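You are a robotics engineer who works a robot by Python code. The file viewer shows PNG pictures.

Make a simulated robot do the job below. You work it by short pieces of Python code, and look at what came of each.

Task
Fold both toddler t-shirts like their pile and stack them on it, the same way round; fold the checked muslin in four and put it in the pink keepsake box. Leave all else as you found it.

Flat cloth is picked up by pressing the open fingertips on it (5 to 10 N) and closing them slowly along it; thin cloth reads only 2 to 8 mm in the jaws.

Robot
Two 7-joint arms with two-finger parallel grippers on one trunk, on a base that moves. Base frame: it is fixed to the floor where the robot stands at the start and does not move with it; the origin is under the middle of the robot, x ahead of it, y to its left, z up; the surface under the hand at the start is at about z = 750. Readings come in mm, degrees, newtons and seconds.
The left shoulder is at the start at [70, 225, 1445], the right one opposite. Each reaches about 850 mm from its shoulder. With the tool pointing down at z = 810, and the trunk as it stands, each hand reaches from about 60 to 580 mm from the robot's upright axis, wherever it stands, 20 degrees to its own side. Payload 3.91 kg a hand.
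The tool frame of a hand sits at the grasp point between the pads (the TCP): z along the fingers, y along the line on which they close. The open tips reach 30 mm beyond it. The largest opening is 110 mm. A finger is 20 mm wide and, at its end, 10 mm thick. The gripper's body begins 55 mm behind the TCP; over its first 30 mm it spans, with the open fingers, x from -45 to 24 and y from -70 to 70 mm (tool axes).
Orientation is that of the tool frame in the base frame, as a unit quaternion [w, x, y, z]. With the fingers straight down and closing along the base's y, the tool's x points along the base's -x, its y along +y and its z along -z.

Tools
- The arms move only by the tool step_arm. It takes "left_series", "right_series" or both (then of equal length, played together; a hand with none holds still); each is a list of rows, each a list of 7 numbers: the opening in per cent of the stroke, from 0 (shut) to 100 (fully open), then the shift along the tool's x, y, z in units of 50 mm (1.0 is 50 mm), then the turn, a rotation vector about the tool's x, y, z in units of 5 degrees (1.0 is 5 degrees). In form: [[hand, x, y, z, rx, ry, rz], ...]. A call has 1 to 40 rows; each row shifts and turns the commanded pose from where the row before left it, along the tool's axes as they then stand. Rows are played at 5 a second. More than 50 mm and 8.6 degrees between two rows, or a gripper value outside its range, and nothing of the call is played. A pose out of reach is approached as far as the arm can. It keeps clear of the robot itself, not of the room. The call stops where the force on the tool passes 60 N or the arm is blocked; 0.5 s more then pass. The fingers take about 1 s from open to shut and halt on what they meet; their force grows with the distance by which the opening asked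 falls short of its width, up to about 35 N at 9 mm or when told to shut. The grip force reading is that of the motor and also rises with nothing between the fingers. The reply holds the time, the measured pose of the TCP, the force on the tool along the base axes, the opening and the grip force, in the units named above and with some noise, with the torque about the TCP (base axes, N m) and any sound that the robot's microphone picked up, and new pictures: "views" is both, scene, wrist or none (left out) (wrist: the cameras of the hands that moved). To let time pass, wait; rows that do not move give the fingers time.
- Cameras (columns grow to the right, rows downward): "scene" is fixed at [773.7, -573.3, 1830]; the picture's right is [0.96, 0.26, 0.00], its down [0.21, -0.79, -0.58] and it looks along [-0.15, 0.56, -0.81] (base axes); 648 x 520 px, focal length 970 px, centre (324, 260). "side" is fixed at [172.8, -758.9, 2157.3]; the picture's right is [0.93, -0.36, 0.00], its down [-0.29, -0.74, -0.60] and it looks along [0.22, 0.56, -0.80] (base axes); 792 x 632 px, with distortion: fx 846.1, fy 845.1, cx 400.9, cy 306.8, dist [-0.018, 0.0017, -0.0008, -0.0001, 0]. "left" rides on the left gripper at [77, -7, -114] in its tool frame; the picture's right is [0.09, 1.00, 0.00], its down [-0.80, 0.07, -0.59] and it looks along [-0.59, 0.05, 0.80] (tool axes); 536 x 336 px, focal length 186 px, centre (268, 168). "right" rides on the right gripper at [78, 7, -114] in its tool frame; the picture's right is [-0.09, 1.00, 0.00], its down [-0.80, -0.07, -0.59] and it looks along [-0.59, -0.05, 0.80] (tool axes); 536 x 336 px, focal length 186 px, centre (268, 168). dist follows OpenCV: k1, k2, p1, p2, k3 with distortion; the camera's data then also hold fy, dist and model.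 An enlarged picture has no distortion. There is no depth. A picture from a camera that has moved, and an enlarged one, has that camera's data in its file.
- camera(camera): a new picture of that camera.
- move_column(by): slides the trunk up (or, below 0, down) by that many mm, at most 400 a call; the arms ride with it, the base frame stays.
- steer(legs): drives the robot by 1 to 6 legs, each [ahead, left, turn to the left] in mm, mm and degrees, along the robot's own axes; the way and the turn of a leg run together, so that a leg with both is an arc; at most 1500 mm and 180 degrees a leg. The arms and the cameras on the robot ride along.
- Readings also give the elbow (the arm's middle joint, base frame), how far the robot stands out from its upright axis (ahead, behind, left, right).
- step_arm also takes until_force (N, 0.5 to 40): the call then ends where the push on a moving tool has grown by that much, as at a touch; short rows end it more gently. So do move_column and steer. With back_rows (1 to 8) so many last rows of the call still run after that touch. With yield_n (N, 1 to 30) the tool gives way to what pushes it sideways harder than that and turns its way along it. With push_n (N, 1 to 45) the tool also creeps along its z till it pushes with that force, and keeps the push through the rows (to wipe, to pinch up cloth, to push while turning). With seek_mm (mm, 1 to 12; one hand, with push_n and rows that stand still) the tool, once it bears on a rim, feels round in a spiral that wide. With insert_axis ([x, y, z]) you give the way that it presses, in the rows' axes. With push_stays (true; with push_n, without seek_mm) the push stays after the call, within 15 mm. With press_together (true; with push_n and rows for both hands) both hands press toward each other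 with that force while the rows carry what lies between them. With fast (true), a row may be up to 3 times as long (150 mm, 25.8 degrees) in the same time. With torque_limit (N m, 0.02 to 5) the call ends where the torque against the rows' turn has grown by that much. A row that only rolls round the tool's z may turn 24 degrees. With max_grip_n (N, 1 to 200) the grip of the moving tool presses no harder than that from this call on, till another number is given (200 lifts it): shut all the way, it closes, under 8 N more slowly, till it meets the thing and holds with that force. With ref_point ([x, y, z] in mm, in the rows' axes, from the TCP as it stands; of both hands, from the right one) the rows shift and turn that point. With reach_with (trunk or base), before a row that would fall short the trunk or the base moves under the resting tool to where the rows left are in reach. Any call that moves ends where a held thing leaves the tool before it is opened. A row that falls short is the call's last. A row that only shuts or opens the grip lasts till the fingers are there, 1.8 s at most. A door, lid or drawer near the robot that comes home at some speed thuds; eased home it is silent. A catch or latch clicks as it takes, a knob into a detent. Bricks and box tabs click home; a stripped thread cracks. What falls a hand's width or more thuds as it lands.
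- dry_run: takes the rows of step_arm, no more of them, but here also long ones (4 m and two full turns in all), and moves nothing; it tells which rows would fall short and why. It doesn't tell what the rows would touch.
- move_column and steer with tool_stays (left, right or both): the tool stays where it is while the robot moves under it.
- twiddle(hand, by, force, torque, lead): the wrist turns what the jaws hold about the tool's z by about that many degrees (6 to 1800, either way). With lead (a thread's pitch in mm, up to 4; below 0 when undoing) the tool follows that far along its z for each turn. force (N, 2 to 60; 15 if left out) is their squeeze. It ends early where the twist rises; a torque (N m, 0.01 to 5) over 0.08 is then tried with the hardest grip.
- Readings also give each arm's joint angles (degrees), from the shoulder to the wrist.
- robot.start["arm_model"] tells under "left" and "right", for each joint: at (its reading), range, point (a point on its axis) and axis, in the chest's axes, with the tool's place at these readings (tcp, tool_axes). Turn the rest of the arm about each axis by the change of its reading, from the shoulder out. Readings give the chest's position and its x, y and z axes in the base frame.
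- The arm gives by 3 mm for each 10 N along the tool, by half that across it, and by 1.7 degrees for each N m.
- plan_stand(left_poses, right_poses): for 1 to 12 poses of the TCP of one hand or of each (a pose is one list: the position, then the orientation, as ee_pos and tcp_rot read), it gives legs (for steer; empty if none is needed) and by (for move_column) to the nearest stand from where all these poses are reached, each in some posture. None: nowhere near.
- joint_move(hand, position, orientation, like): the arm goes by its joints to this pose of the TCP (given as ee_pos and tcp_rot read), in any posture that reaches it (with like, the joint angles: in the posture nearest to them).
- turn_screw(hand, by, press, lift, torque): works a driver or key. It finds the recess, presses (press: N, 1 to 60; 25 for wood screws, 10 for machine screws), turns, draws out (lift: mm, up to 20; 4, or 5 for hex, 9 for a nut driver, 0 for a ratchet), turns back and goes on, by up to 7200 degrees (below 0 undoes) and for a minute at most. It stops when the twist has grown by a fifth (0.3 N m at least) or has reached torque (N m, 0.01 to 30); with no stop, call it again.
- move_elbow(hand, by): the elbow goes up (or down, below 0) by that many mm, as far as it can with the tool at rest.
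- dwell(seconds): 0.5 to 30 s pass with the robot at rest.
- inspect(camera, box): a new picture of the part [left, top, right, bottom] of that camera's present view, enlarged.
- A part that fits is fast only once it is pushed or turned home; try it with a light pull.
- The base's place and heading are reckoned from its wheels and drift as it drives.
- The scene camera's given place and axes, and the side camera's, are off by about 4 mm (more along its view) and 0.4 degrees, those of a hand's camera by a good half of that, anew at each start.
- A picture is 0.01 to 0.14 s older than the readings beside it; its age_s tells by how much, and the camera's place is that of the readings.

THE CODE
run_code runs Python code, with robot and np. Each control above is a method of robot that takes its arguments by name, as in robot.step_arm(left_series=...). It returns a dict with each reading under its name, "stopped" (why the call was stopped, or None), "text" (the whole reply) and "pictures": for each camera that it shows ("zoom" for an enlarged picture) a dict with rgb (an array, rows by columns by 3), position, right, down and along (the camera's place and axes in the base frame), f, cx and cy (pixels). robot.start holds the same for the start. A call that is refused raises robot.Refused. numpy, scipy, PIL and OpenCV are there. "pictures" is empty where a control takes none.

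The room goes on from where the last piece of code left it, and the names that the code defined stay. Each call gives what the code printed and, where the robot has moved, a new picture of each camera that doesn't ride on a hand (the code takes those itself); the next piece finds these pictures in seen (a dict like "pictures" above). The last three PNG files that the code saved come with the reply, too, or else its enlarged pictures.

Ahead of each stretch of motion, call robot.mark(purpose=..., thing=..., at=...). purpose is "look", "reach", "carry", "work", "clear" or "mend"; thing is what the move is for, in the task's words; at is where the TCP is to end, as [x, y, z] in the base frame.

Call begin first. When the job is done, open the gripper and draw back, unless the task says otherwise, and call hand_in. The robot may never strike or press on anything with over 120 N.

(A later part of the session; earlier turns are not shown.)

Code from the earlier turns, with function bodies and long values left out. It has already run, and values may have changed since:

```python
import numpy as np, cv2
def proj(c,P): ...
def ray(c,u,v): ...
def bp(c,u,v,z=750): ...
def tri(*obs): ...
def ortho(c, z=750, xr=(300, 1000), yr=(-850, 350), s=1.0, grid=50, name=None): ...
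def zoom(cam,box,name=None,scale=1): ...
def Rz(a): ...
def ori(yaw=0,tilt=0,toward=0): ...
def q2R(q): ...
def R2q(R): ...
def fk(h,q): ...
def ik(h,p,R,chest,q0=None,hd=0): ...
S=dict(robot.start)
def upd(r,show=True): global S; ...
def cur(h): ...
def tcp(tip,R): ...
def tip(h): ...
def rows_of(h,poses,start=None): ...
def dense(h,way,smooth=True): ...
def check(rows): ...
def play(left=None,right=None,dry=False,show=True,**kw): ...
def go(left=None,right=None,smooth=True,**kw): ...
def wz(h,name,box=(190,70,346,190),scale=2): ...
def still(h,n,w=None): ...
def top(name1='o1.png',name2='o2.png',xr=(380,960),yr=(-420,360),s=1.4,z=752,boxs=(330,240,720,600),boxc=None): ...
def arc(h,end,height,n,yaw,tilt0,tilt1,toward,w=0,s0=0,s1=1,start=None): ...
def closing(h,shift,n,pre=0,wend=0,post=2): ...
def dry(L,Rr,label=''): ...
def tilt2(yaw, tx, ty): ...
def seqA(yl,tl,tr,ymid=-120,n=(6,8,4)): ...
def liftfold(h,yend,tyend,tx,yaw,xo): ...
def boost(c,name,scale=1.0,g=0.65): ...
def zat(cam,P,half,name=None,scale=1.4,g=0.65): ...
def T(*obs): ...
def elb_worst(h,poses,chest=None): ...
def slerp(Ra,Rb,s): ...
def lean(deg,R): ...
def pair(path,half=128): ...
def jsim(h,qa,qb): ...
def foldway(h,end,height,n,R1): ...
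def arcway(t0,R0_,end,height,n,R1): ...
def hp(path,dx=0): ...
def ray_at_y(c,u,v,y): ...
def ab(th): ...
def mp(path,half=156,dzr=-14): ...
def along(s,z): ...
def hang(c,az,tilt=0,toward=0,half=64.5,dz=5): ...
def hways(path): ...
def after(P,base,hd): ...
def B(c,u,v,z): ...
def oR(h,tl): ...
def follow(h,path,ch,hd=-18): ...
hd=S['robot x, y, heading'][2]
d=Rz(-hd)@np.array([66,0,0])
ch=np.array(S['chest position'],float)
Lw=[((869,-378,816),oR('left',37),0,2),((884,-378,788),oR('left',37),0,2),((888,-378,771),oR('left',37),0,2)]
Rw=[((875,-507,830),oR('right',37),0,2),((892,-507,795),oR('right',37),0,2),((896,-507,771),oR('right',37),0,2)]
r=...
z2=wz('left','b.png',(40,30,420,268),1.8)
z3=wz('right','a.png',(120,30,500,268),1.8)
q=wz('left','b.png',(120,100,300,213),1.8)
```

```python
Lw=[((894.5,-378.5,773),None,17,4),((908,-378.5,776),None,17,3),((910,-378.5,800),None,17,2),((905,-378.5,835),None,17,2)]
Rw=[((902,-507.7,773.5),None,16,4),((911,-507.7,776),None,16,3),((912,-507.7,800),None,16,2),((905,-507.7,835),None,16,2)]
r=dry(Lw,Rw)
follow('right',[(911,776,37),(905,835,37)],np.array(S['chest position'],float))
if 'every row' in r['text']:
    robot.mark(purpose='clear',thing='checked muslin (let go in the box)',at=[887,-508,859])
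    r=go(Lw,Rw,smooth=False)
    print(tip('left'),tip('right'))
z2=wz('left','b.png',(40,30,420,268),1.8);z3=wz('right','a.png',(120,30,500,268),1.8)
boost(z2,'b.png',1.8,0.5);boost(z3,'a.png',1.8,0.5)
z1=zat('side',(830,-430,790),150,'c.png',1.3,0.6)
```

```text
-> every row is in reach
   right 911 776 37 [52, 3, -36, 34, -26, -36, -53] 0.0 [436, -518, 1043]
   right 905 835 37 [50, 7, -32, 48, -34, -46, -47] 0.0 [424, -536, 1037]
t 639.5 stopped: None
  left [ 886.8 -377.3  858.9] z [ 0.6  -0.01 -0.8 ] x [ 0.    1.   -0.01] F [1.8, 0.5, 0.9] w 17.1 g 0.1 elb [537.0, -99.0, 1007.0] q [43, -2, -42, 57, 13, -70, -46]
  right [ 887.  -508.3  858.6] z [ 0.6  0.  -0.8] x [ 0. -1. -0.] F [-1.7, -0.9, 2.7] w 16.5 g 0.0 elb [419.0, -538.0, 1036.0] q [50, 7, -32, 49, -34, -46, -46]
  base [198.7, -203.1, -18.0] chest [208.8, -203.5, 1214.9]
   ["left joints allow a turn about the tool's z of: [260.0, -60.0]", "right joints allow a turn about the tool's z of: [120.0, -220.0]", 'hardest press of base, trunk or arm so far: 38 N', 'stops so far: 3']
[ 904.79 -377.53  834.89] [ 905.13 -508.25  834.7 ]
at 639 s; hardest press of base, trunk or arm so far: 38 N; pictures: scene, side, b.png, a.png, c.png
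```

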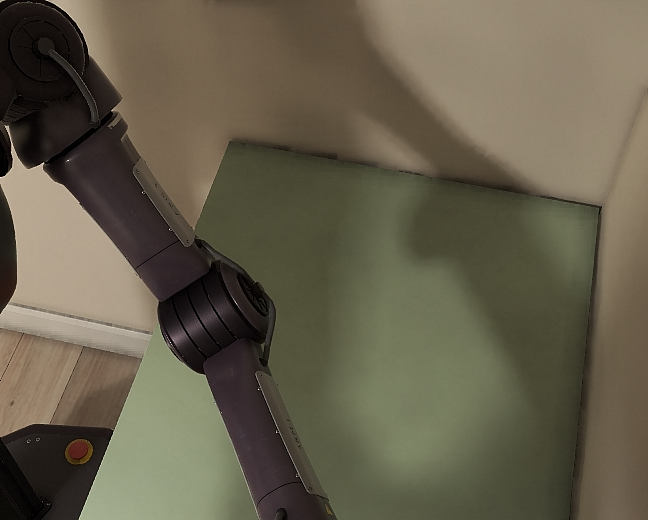

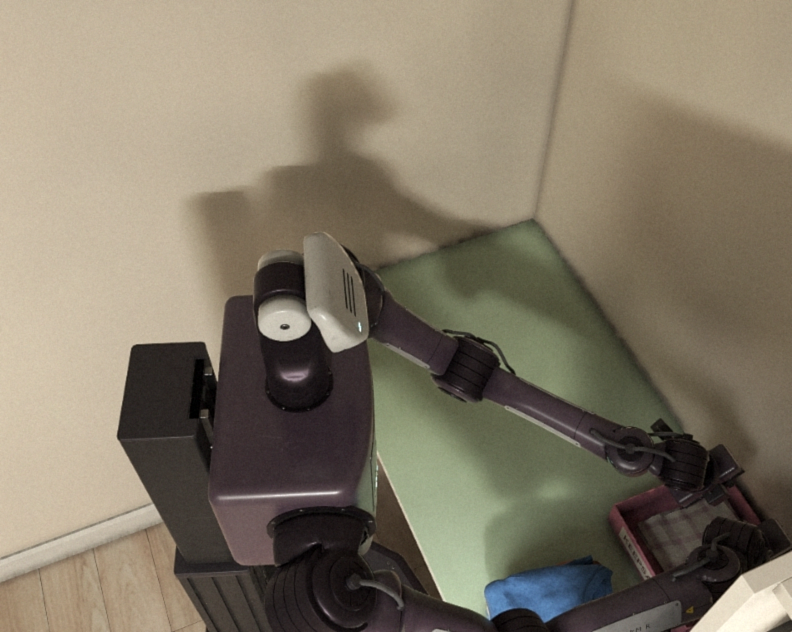

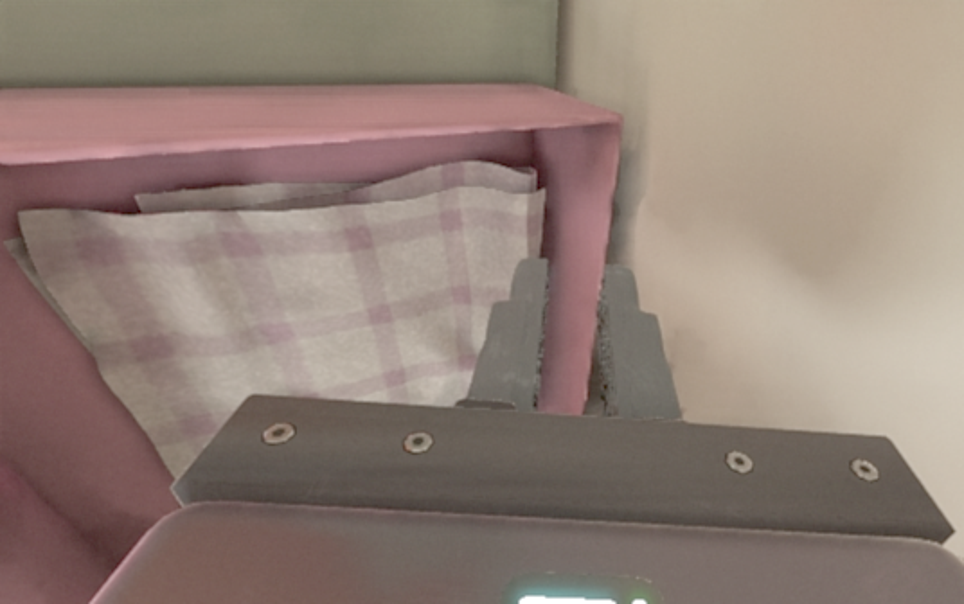

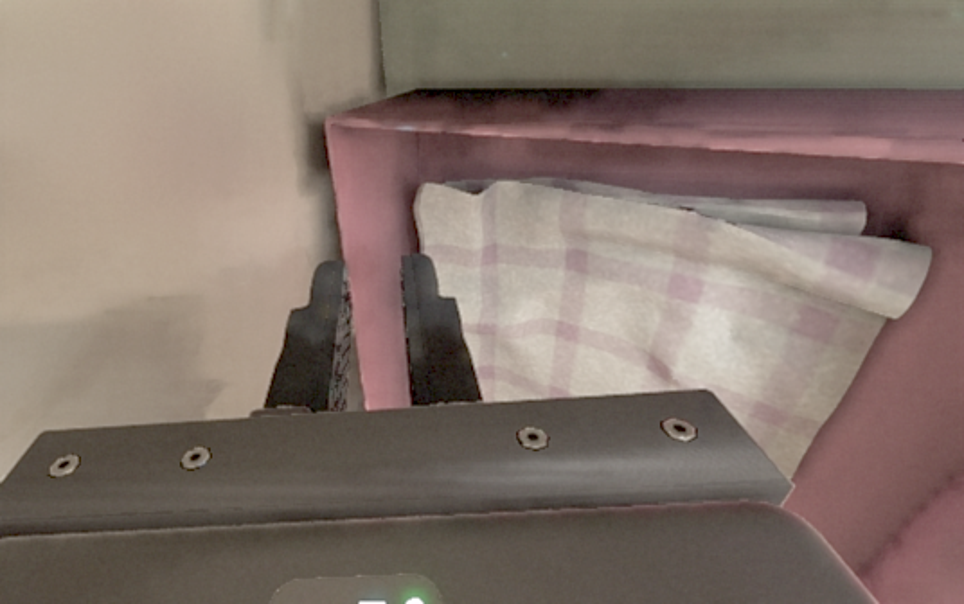

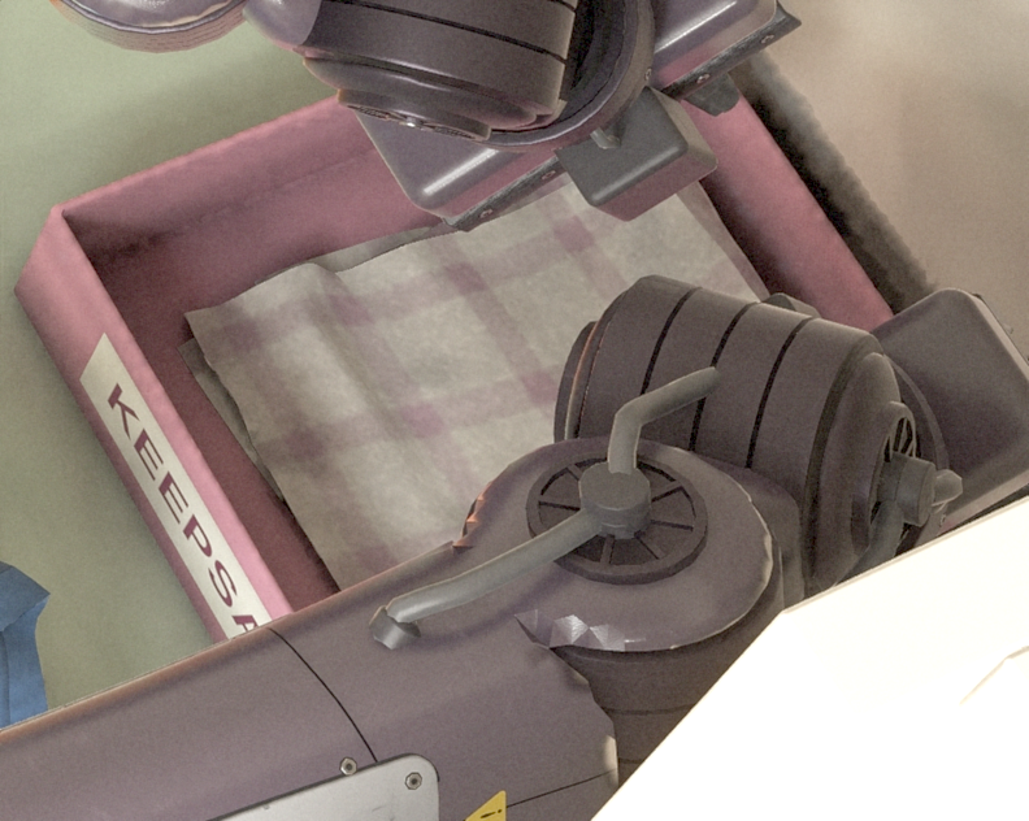

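```python
zl=zoom('left',(20,40,400,278));zr=zoom('right',(136,40,516,278))
ortho(zl,758,(720,950),(-560,-325),3.6,grid=20,name='o1.png');ortho(zr,760,(720,950),(-560,-325),3.6,grid=20,name='o2.png')
from PIL import Image
ims=[np.array(Image.open(n).convert('RGB')).astype(float) for n in('o1.png','o2.png')]
Image.fromarray((255*(np.hstack(ims)/255)**0.55).astype('uint8')).save('a.png')
z2['sc']=z3['sc']=1.8
print('left top',B(z2,20,212,759),'second',B(z2,5,241,756),'lower',B(z2,136,195,756),'fold left',B(z2,545,189,762),B(z2,535,168,758))
print('right top',B(z3,920,280,768),'lower',B(z3,866,217,758),'fold right',B(z3,422,184,762))
```

```text
left top [ 770. -358.  759.] second [ 763. -366.  756.] lower [ 794. -358.  756.] fold left [ 938. -372.  762.] [ 934. -363.  758.]
right top [ 768. -513.  768.] lower [ 783. -524.  758.] fold right [ 932. -517.  762.]
at 639 s; hardest press of base, trunk or arm so far: 38 N; pictures: o1.png, o2.png, a.png
```

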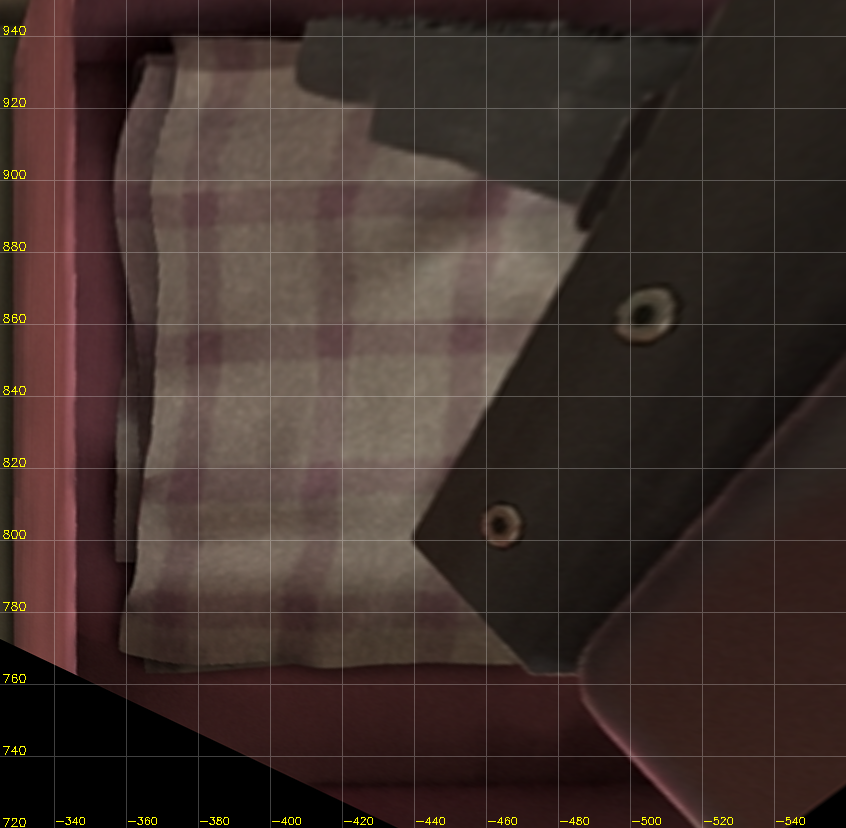

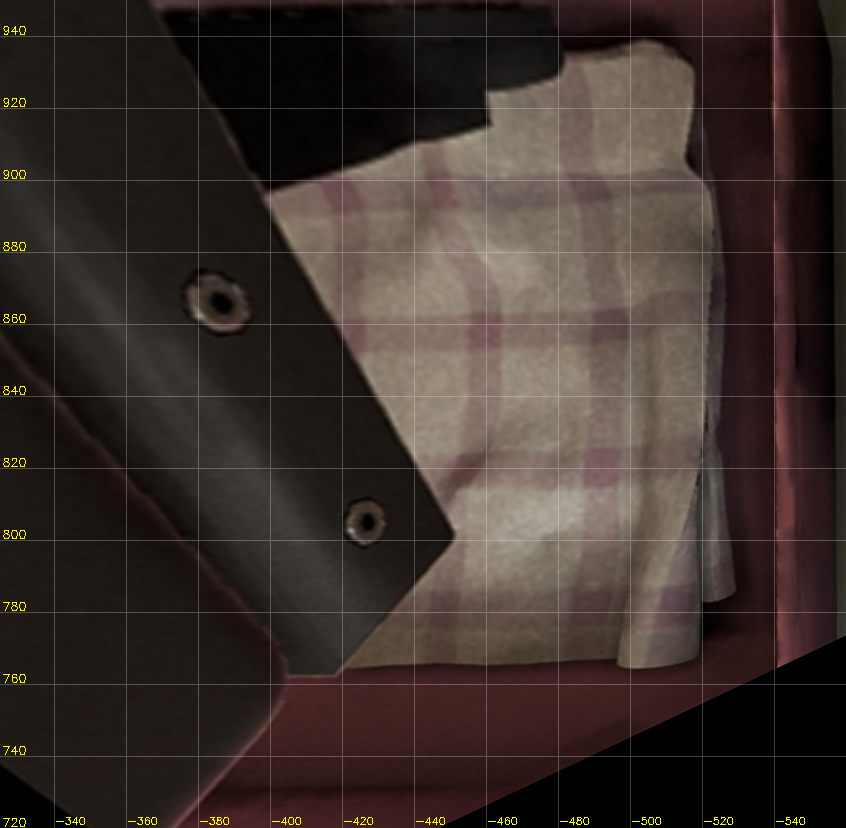

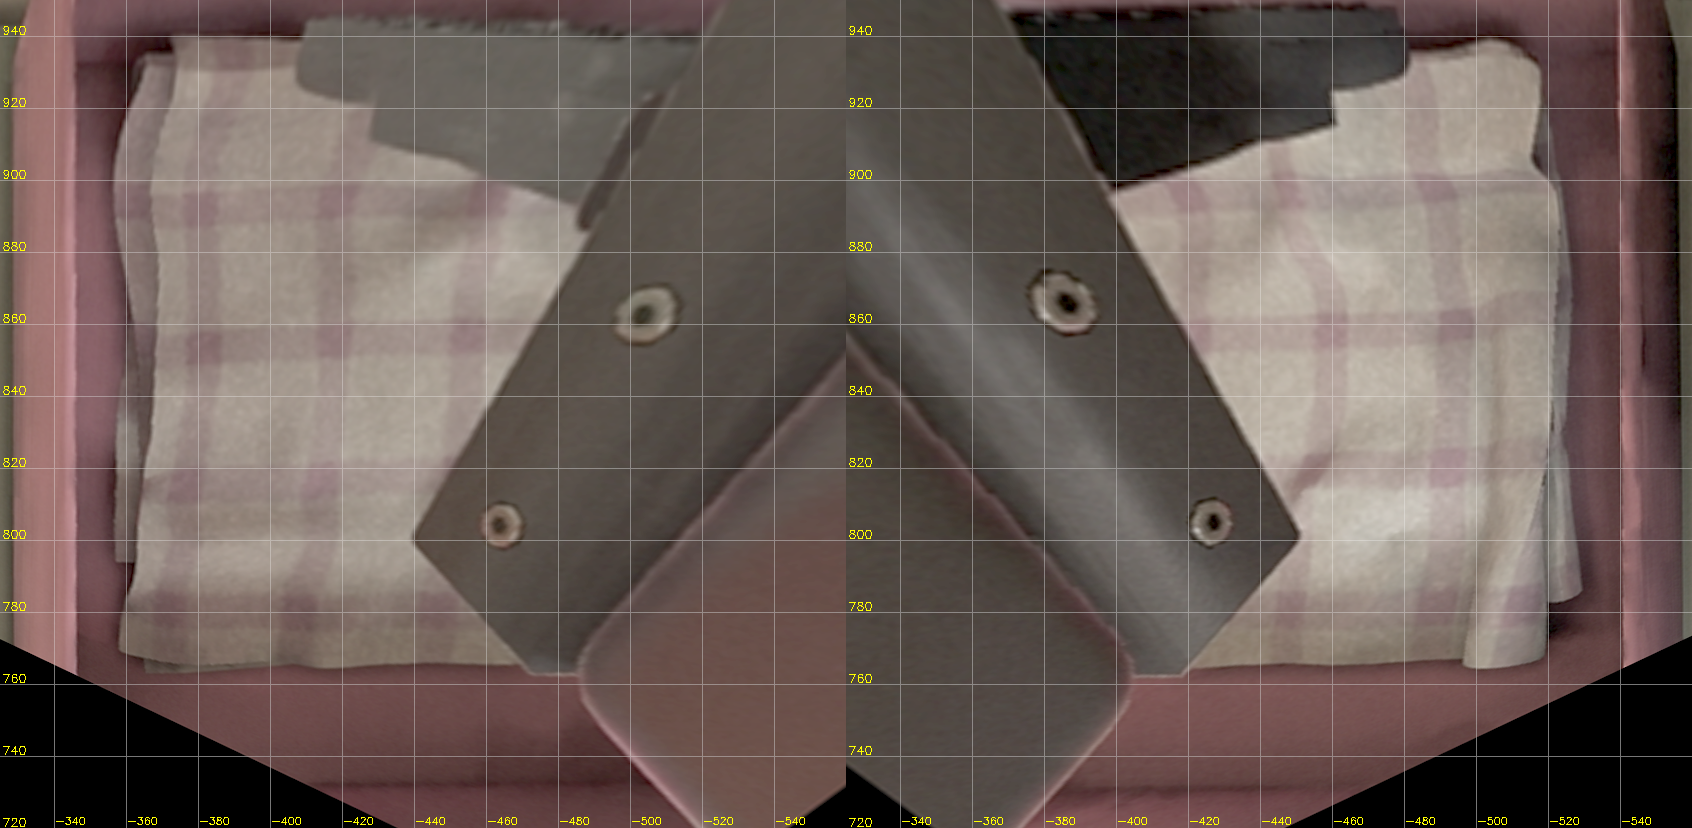

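```python
Lw=[((890,-378,880),None,35,2),((862,-378,935),None,80,3)]
Rw=[((890,-506,880),None,35,2),((862,-502,935),None,80,3)]
follow('right',[(890,880,37),(862,935,37)],np.array(S['chest position'],float))
r=dry(Lw,Rw)
if 'every row' in r['text']:
    robot.mark(purpose='clear',thing='checked muslin (hands clear of the box)',at=[844,-502,959])
    r=go(Lw,Rw)
z2=wz('left','b.png',(0,0,420,263),1.8);z3=wz('right','a.png',(116,0,536,263),1.8)
boost(z2,'b.png',1.8,0.55);boost(z3,'a.png',1.8,0.55)
```

```text
right 890 880 37 [49, 9, -28, 58, -42, -53, -41] 0.0 [416, -546, 1032]
   right 862 935 37 [47, 9, -19, 70, -56, -63, -33] 0.0 [409, -546, 1025]
 -> every row is in reach
t 641.6 stopped: None
  left [ 842.7 -379.7  959.8] z [ 0.6 -0.  -0.8] x [-0.  1. -0.] F [1.7, 0.1, 1.2] w 79.8 g 0.0 elb [548.0, -82.0, 1011.0] q [45, 2, -45, 77, 15, -89, -46]
  right [ 843.8 -500.5  959.2] z [ 0.6  0.  -0.8] x [ 0. -1.  0.] F [-1.6, -1.9, 2.1] w 80.3 g 0.1 elb [407.0, -539.0, 1021.0] q [46, 8, -18, 71, -56, -65, -34]
  base [198.7, -203.1, -18.0] chest [208.7, -203.5, 1214.3]
   ["left joints allow a turn about the tool's z of: [160.0, -130.0]", "right joints allow a turn about the tool's z of: [150.0, -170.0]", 'hardest press of base, trunk or arm so far: 38 N', 'stops so far: 3']
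at 642 s; hardest press of base, trunk or arm so far: 38 N; pictures: scene, side, b.png, a.png
```

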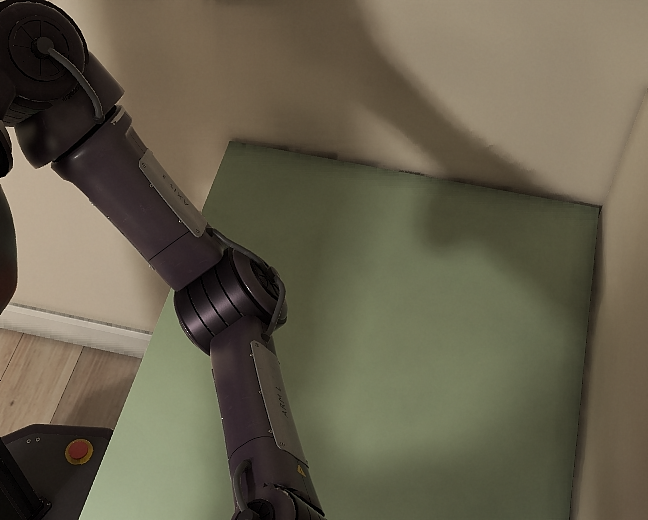

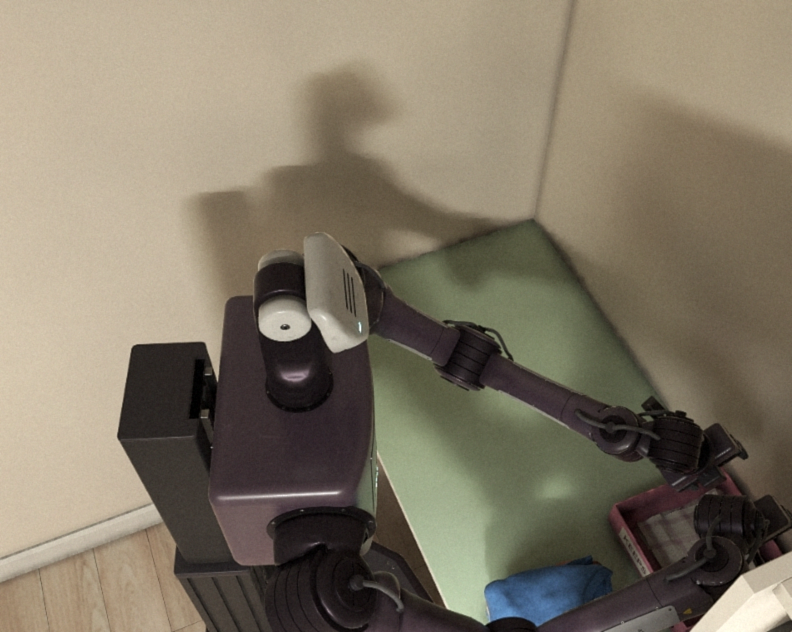

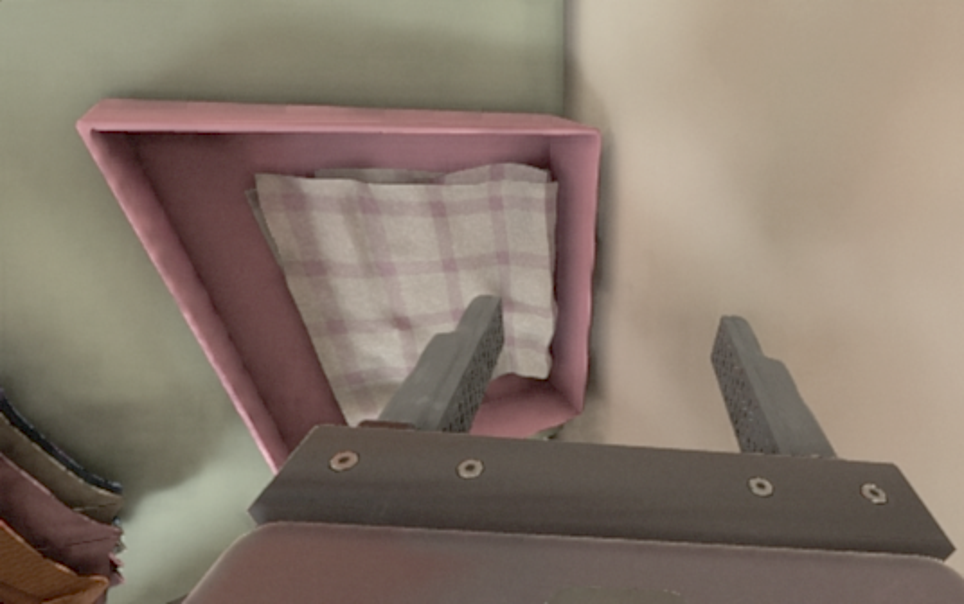

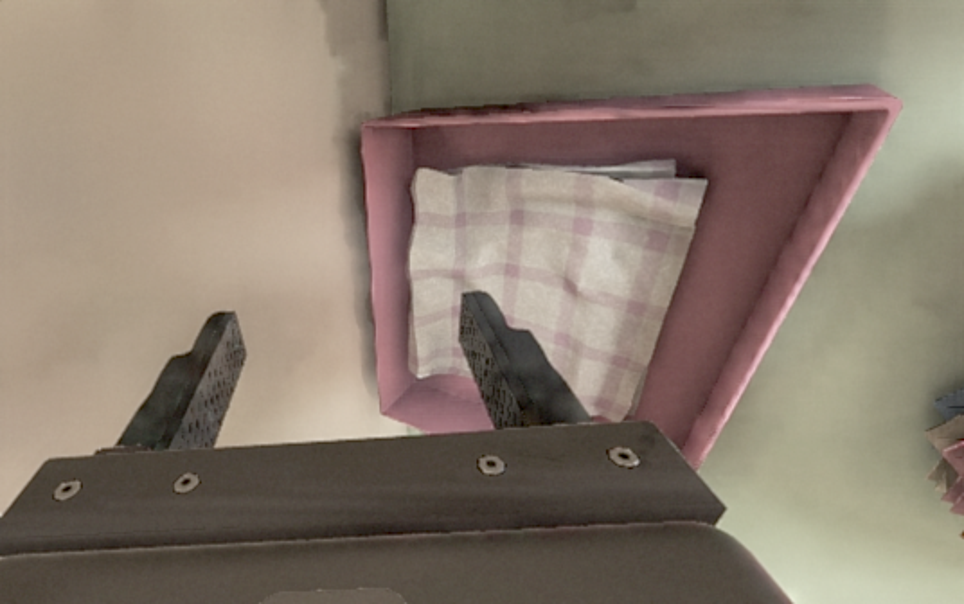

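```python
robot.mark(purpose='clear',thing='draw back from the box and the pile',at=[745,-213,959])
r=upd(robot.steer(legs=[[-168,47,18]]))
zb=zoom('side',(470,420,792,632));boost(zb,'c.png',1.3,0.7)
cr=robot.camera(camera='right')['pictures']['right'];boost(cr,'a.png',1.8,0.6)
cl=robot.camera(camera='left')['pictures']['left'];boost(cl,'b.png',1.8,0.6)
```

```text
t 643.7 stopped: None
  left [706.1 -98.3 959.5] z [ 0.57  0.18 -0.8 ] x [-0.31  0.95 -0.  ] F [1.5, 0.8, 0.6] w 79.8 g 0.2 elb [333.0, 93.0, 1011.0] q [45, 2, -45, 77, 15, -89, -46]
  right [ 744.7 -213.1  959.3] z [ 0.57  0.19 -0.8 ] x [ 0.31 -0.95  0.  ] F [-0.9, -1.2, 2.7] w 80.3 g 0.1 elb [341.0, -385.0, 1022.0] q [46, 8, -18, 71, -56, -65, -34]
  base [42.9, -124.4, -0.1] chest [48.4, -127.6, 1214.3]
at 644 s; hardest press of base, trunk or arm so far: 38 N; pictures: scene, side, c.png, a.png, b.png
```

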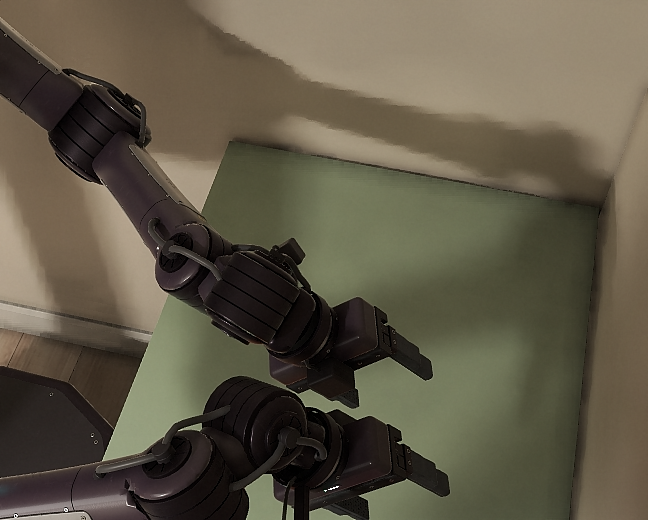

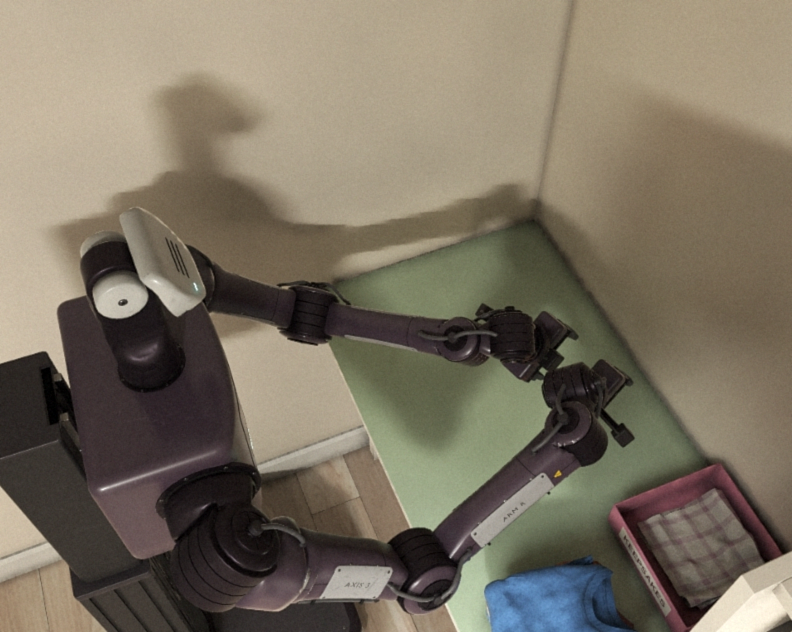

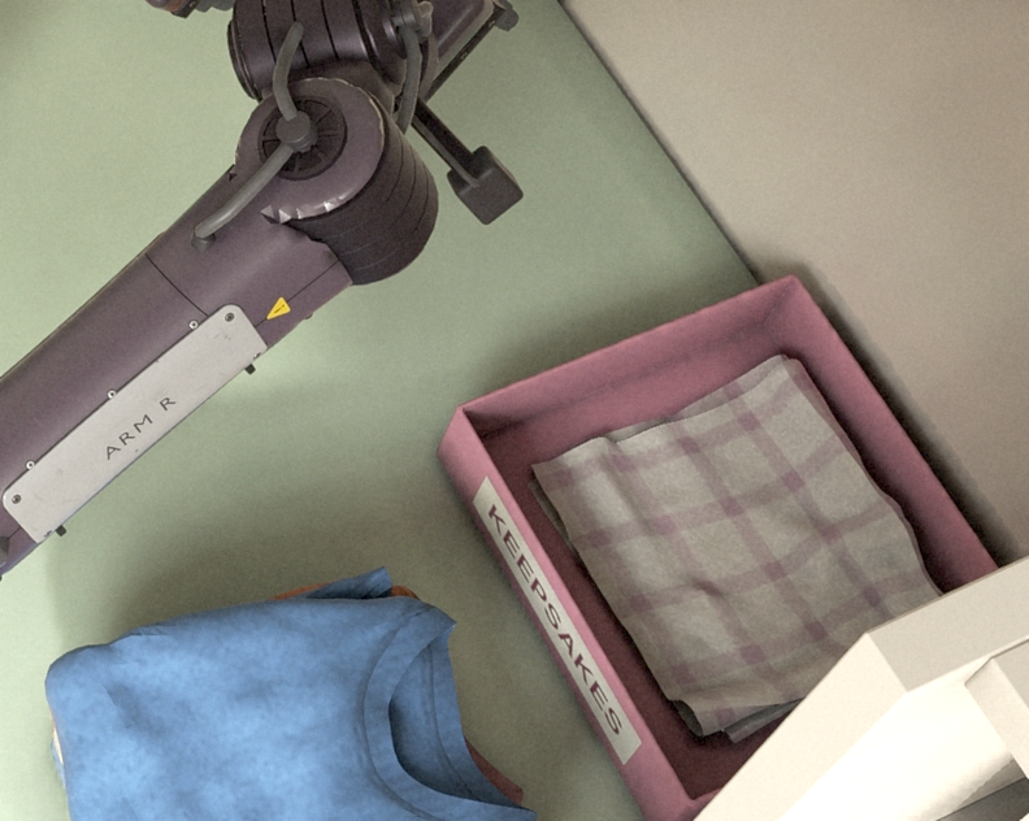

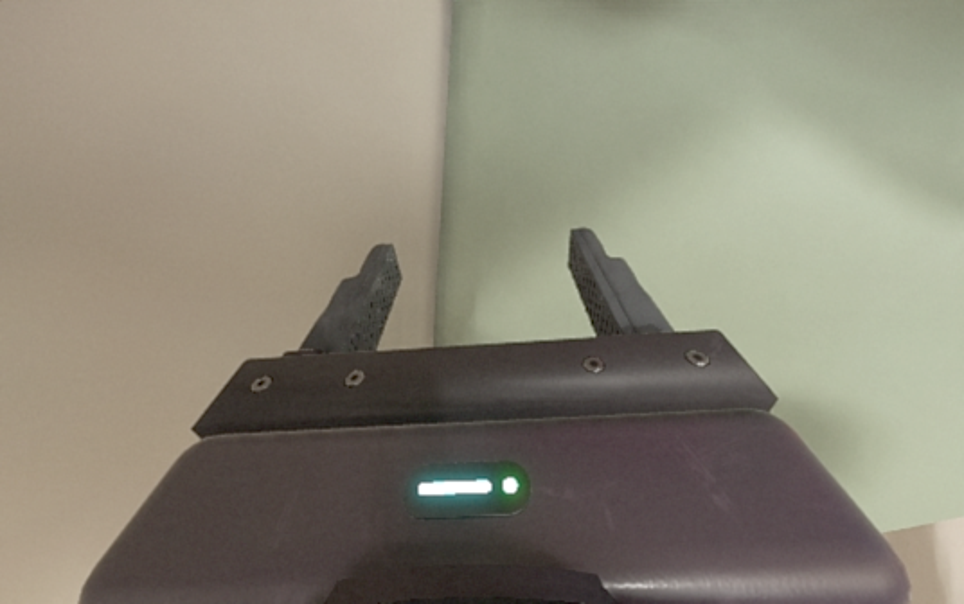

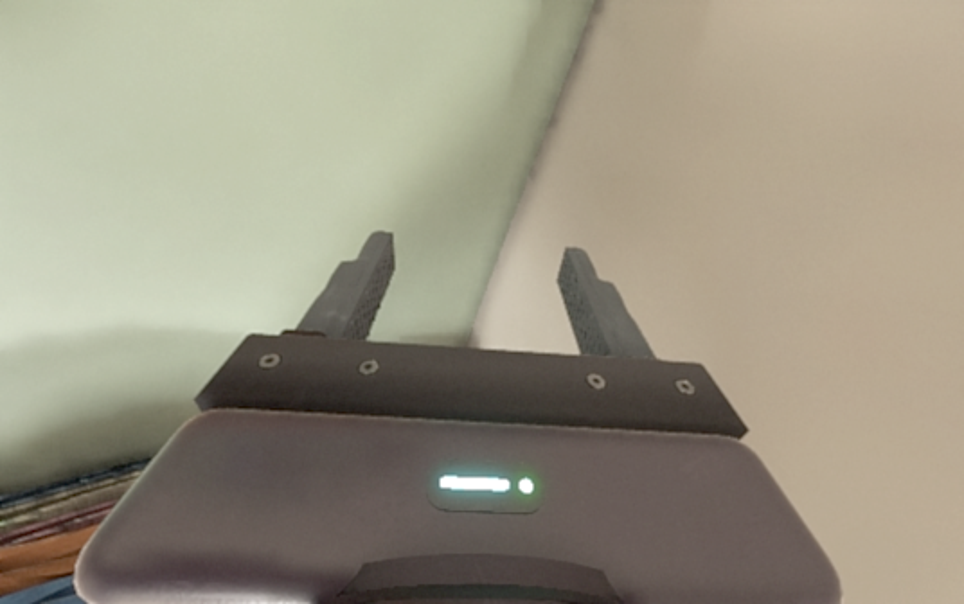

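Request:
hand_in()

```text
Handed in.
```

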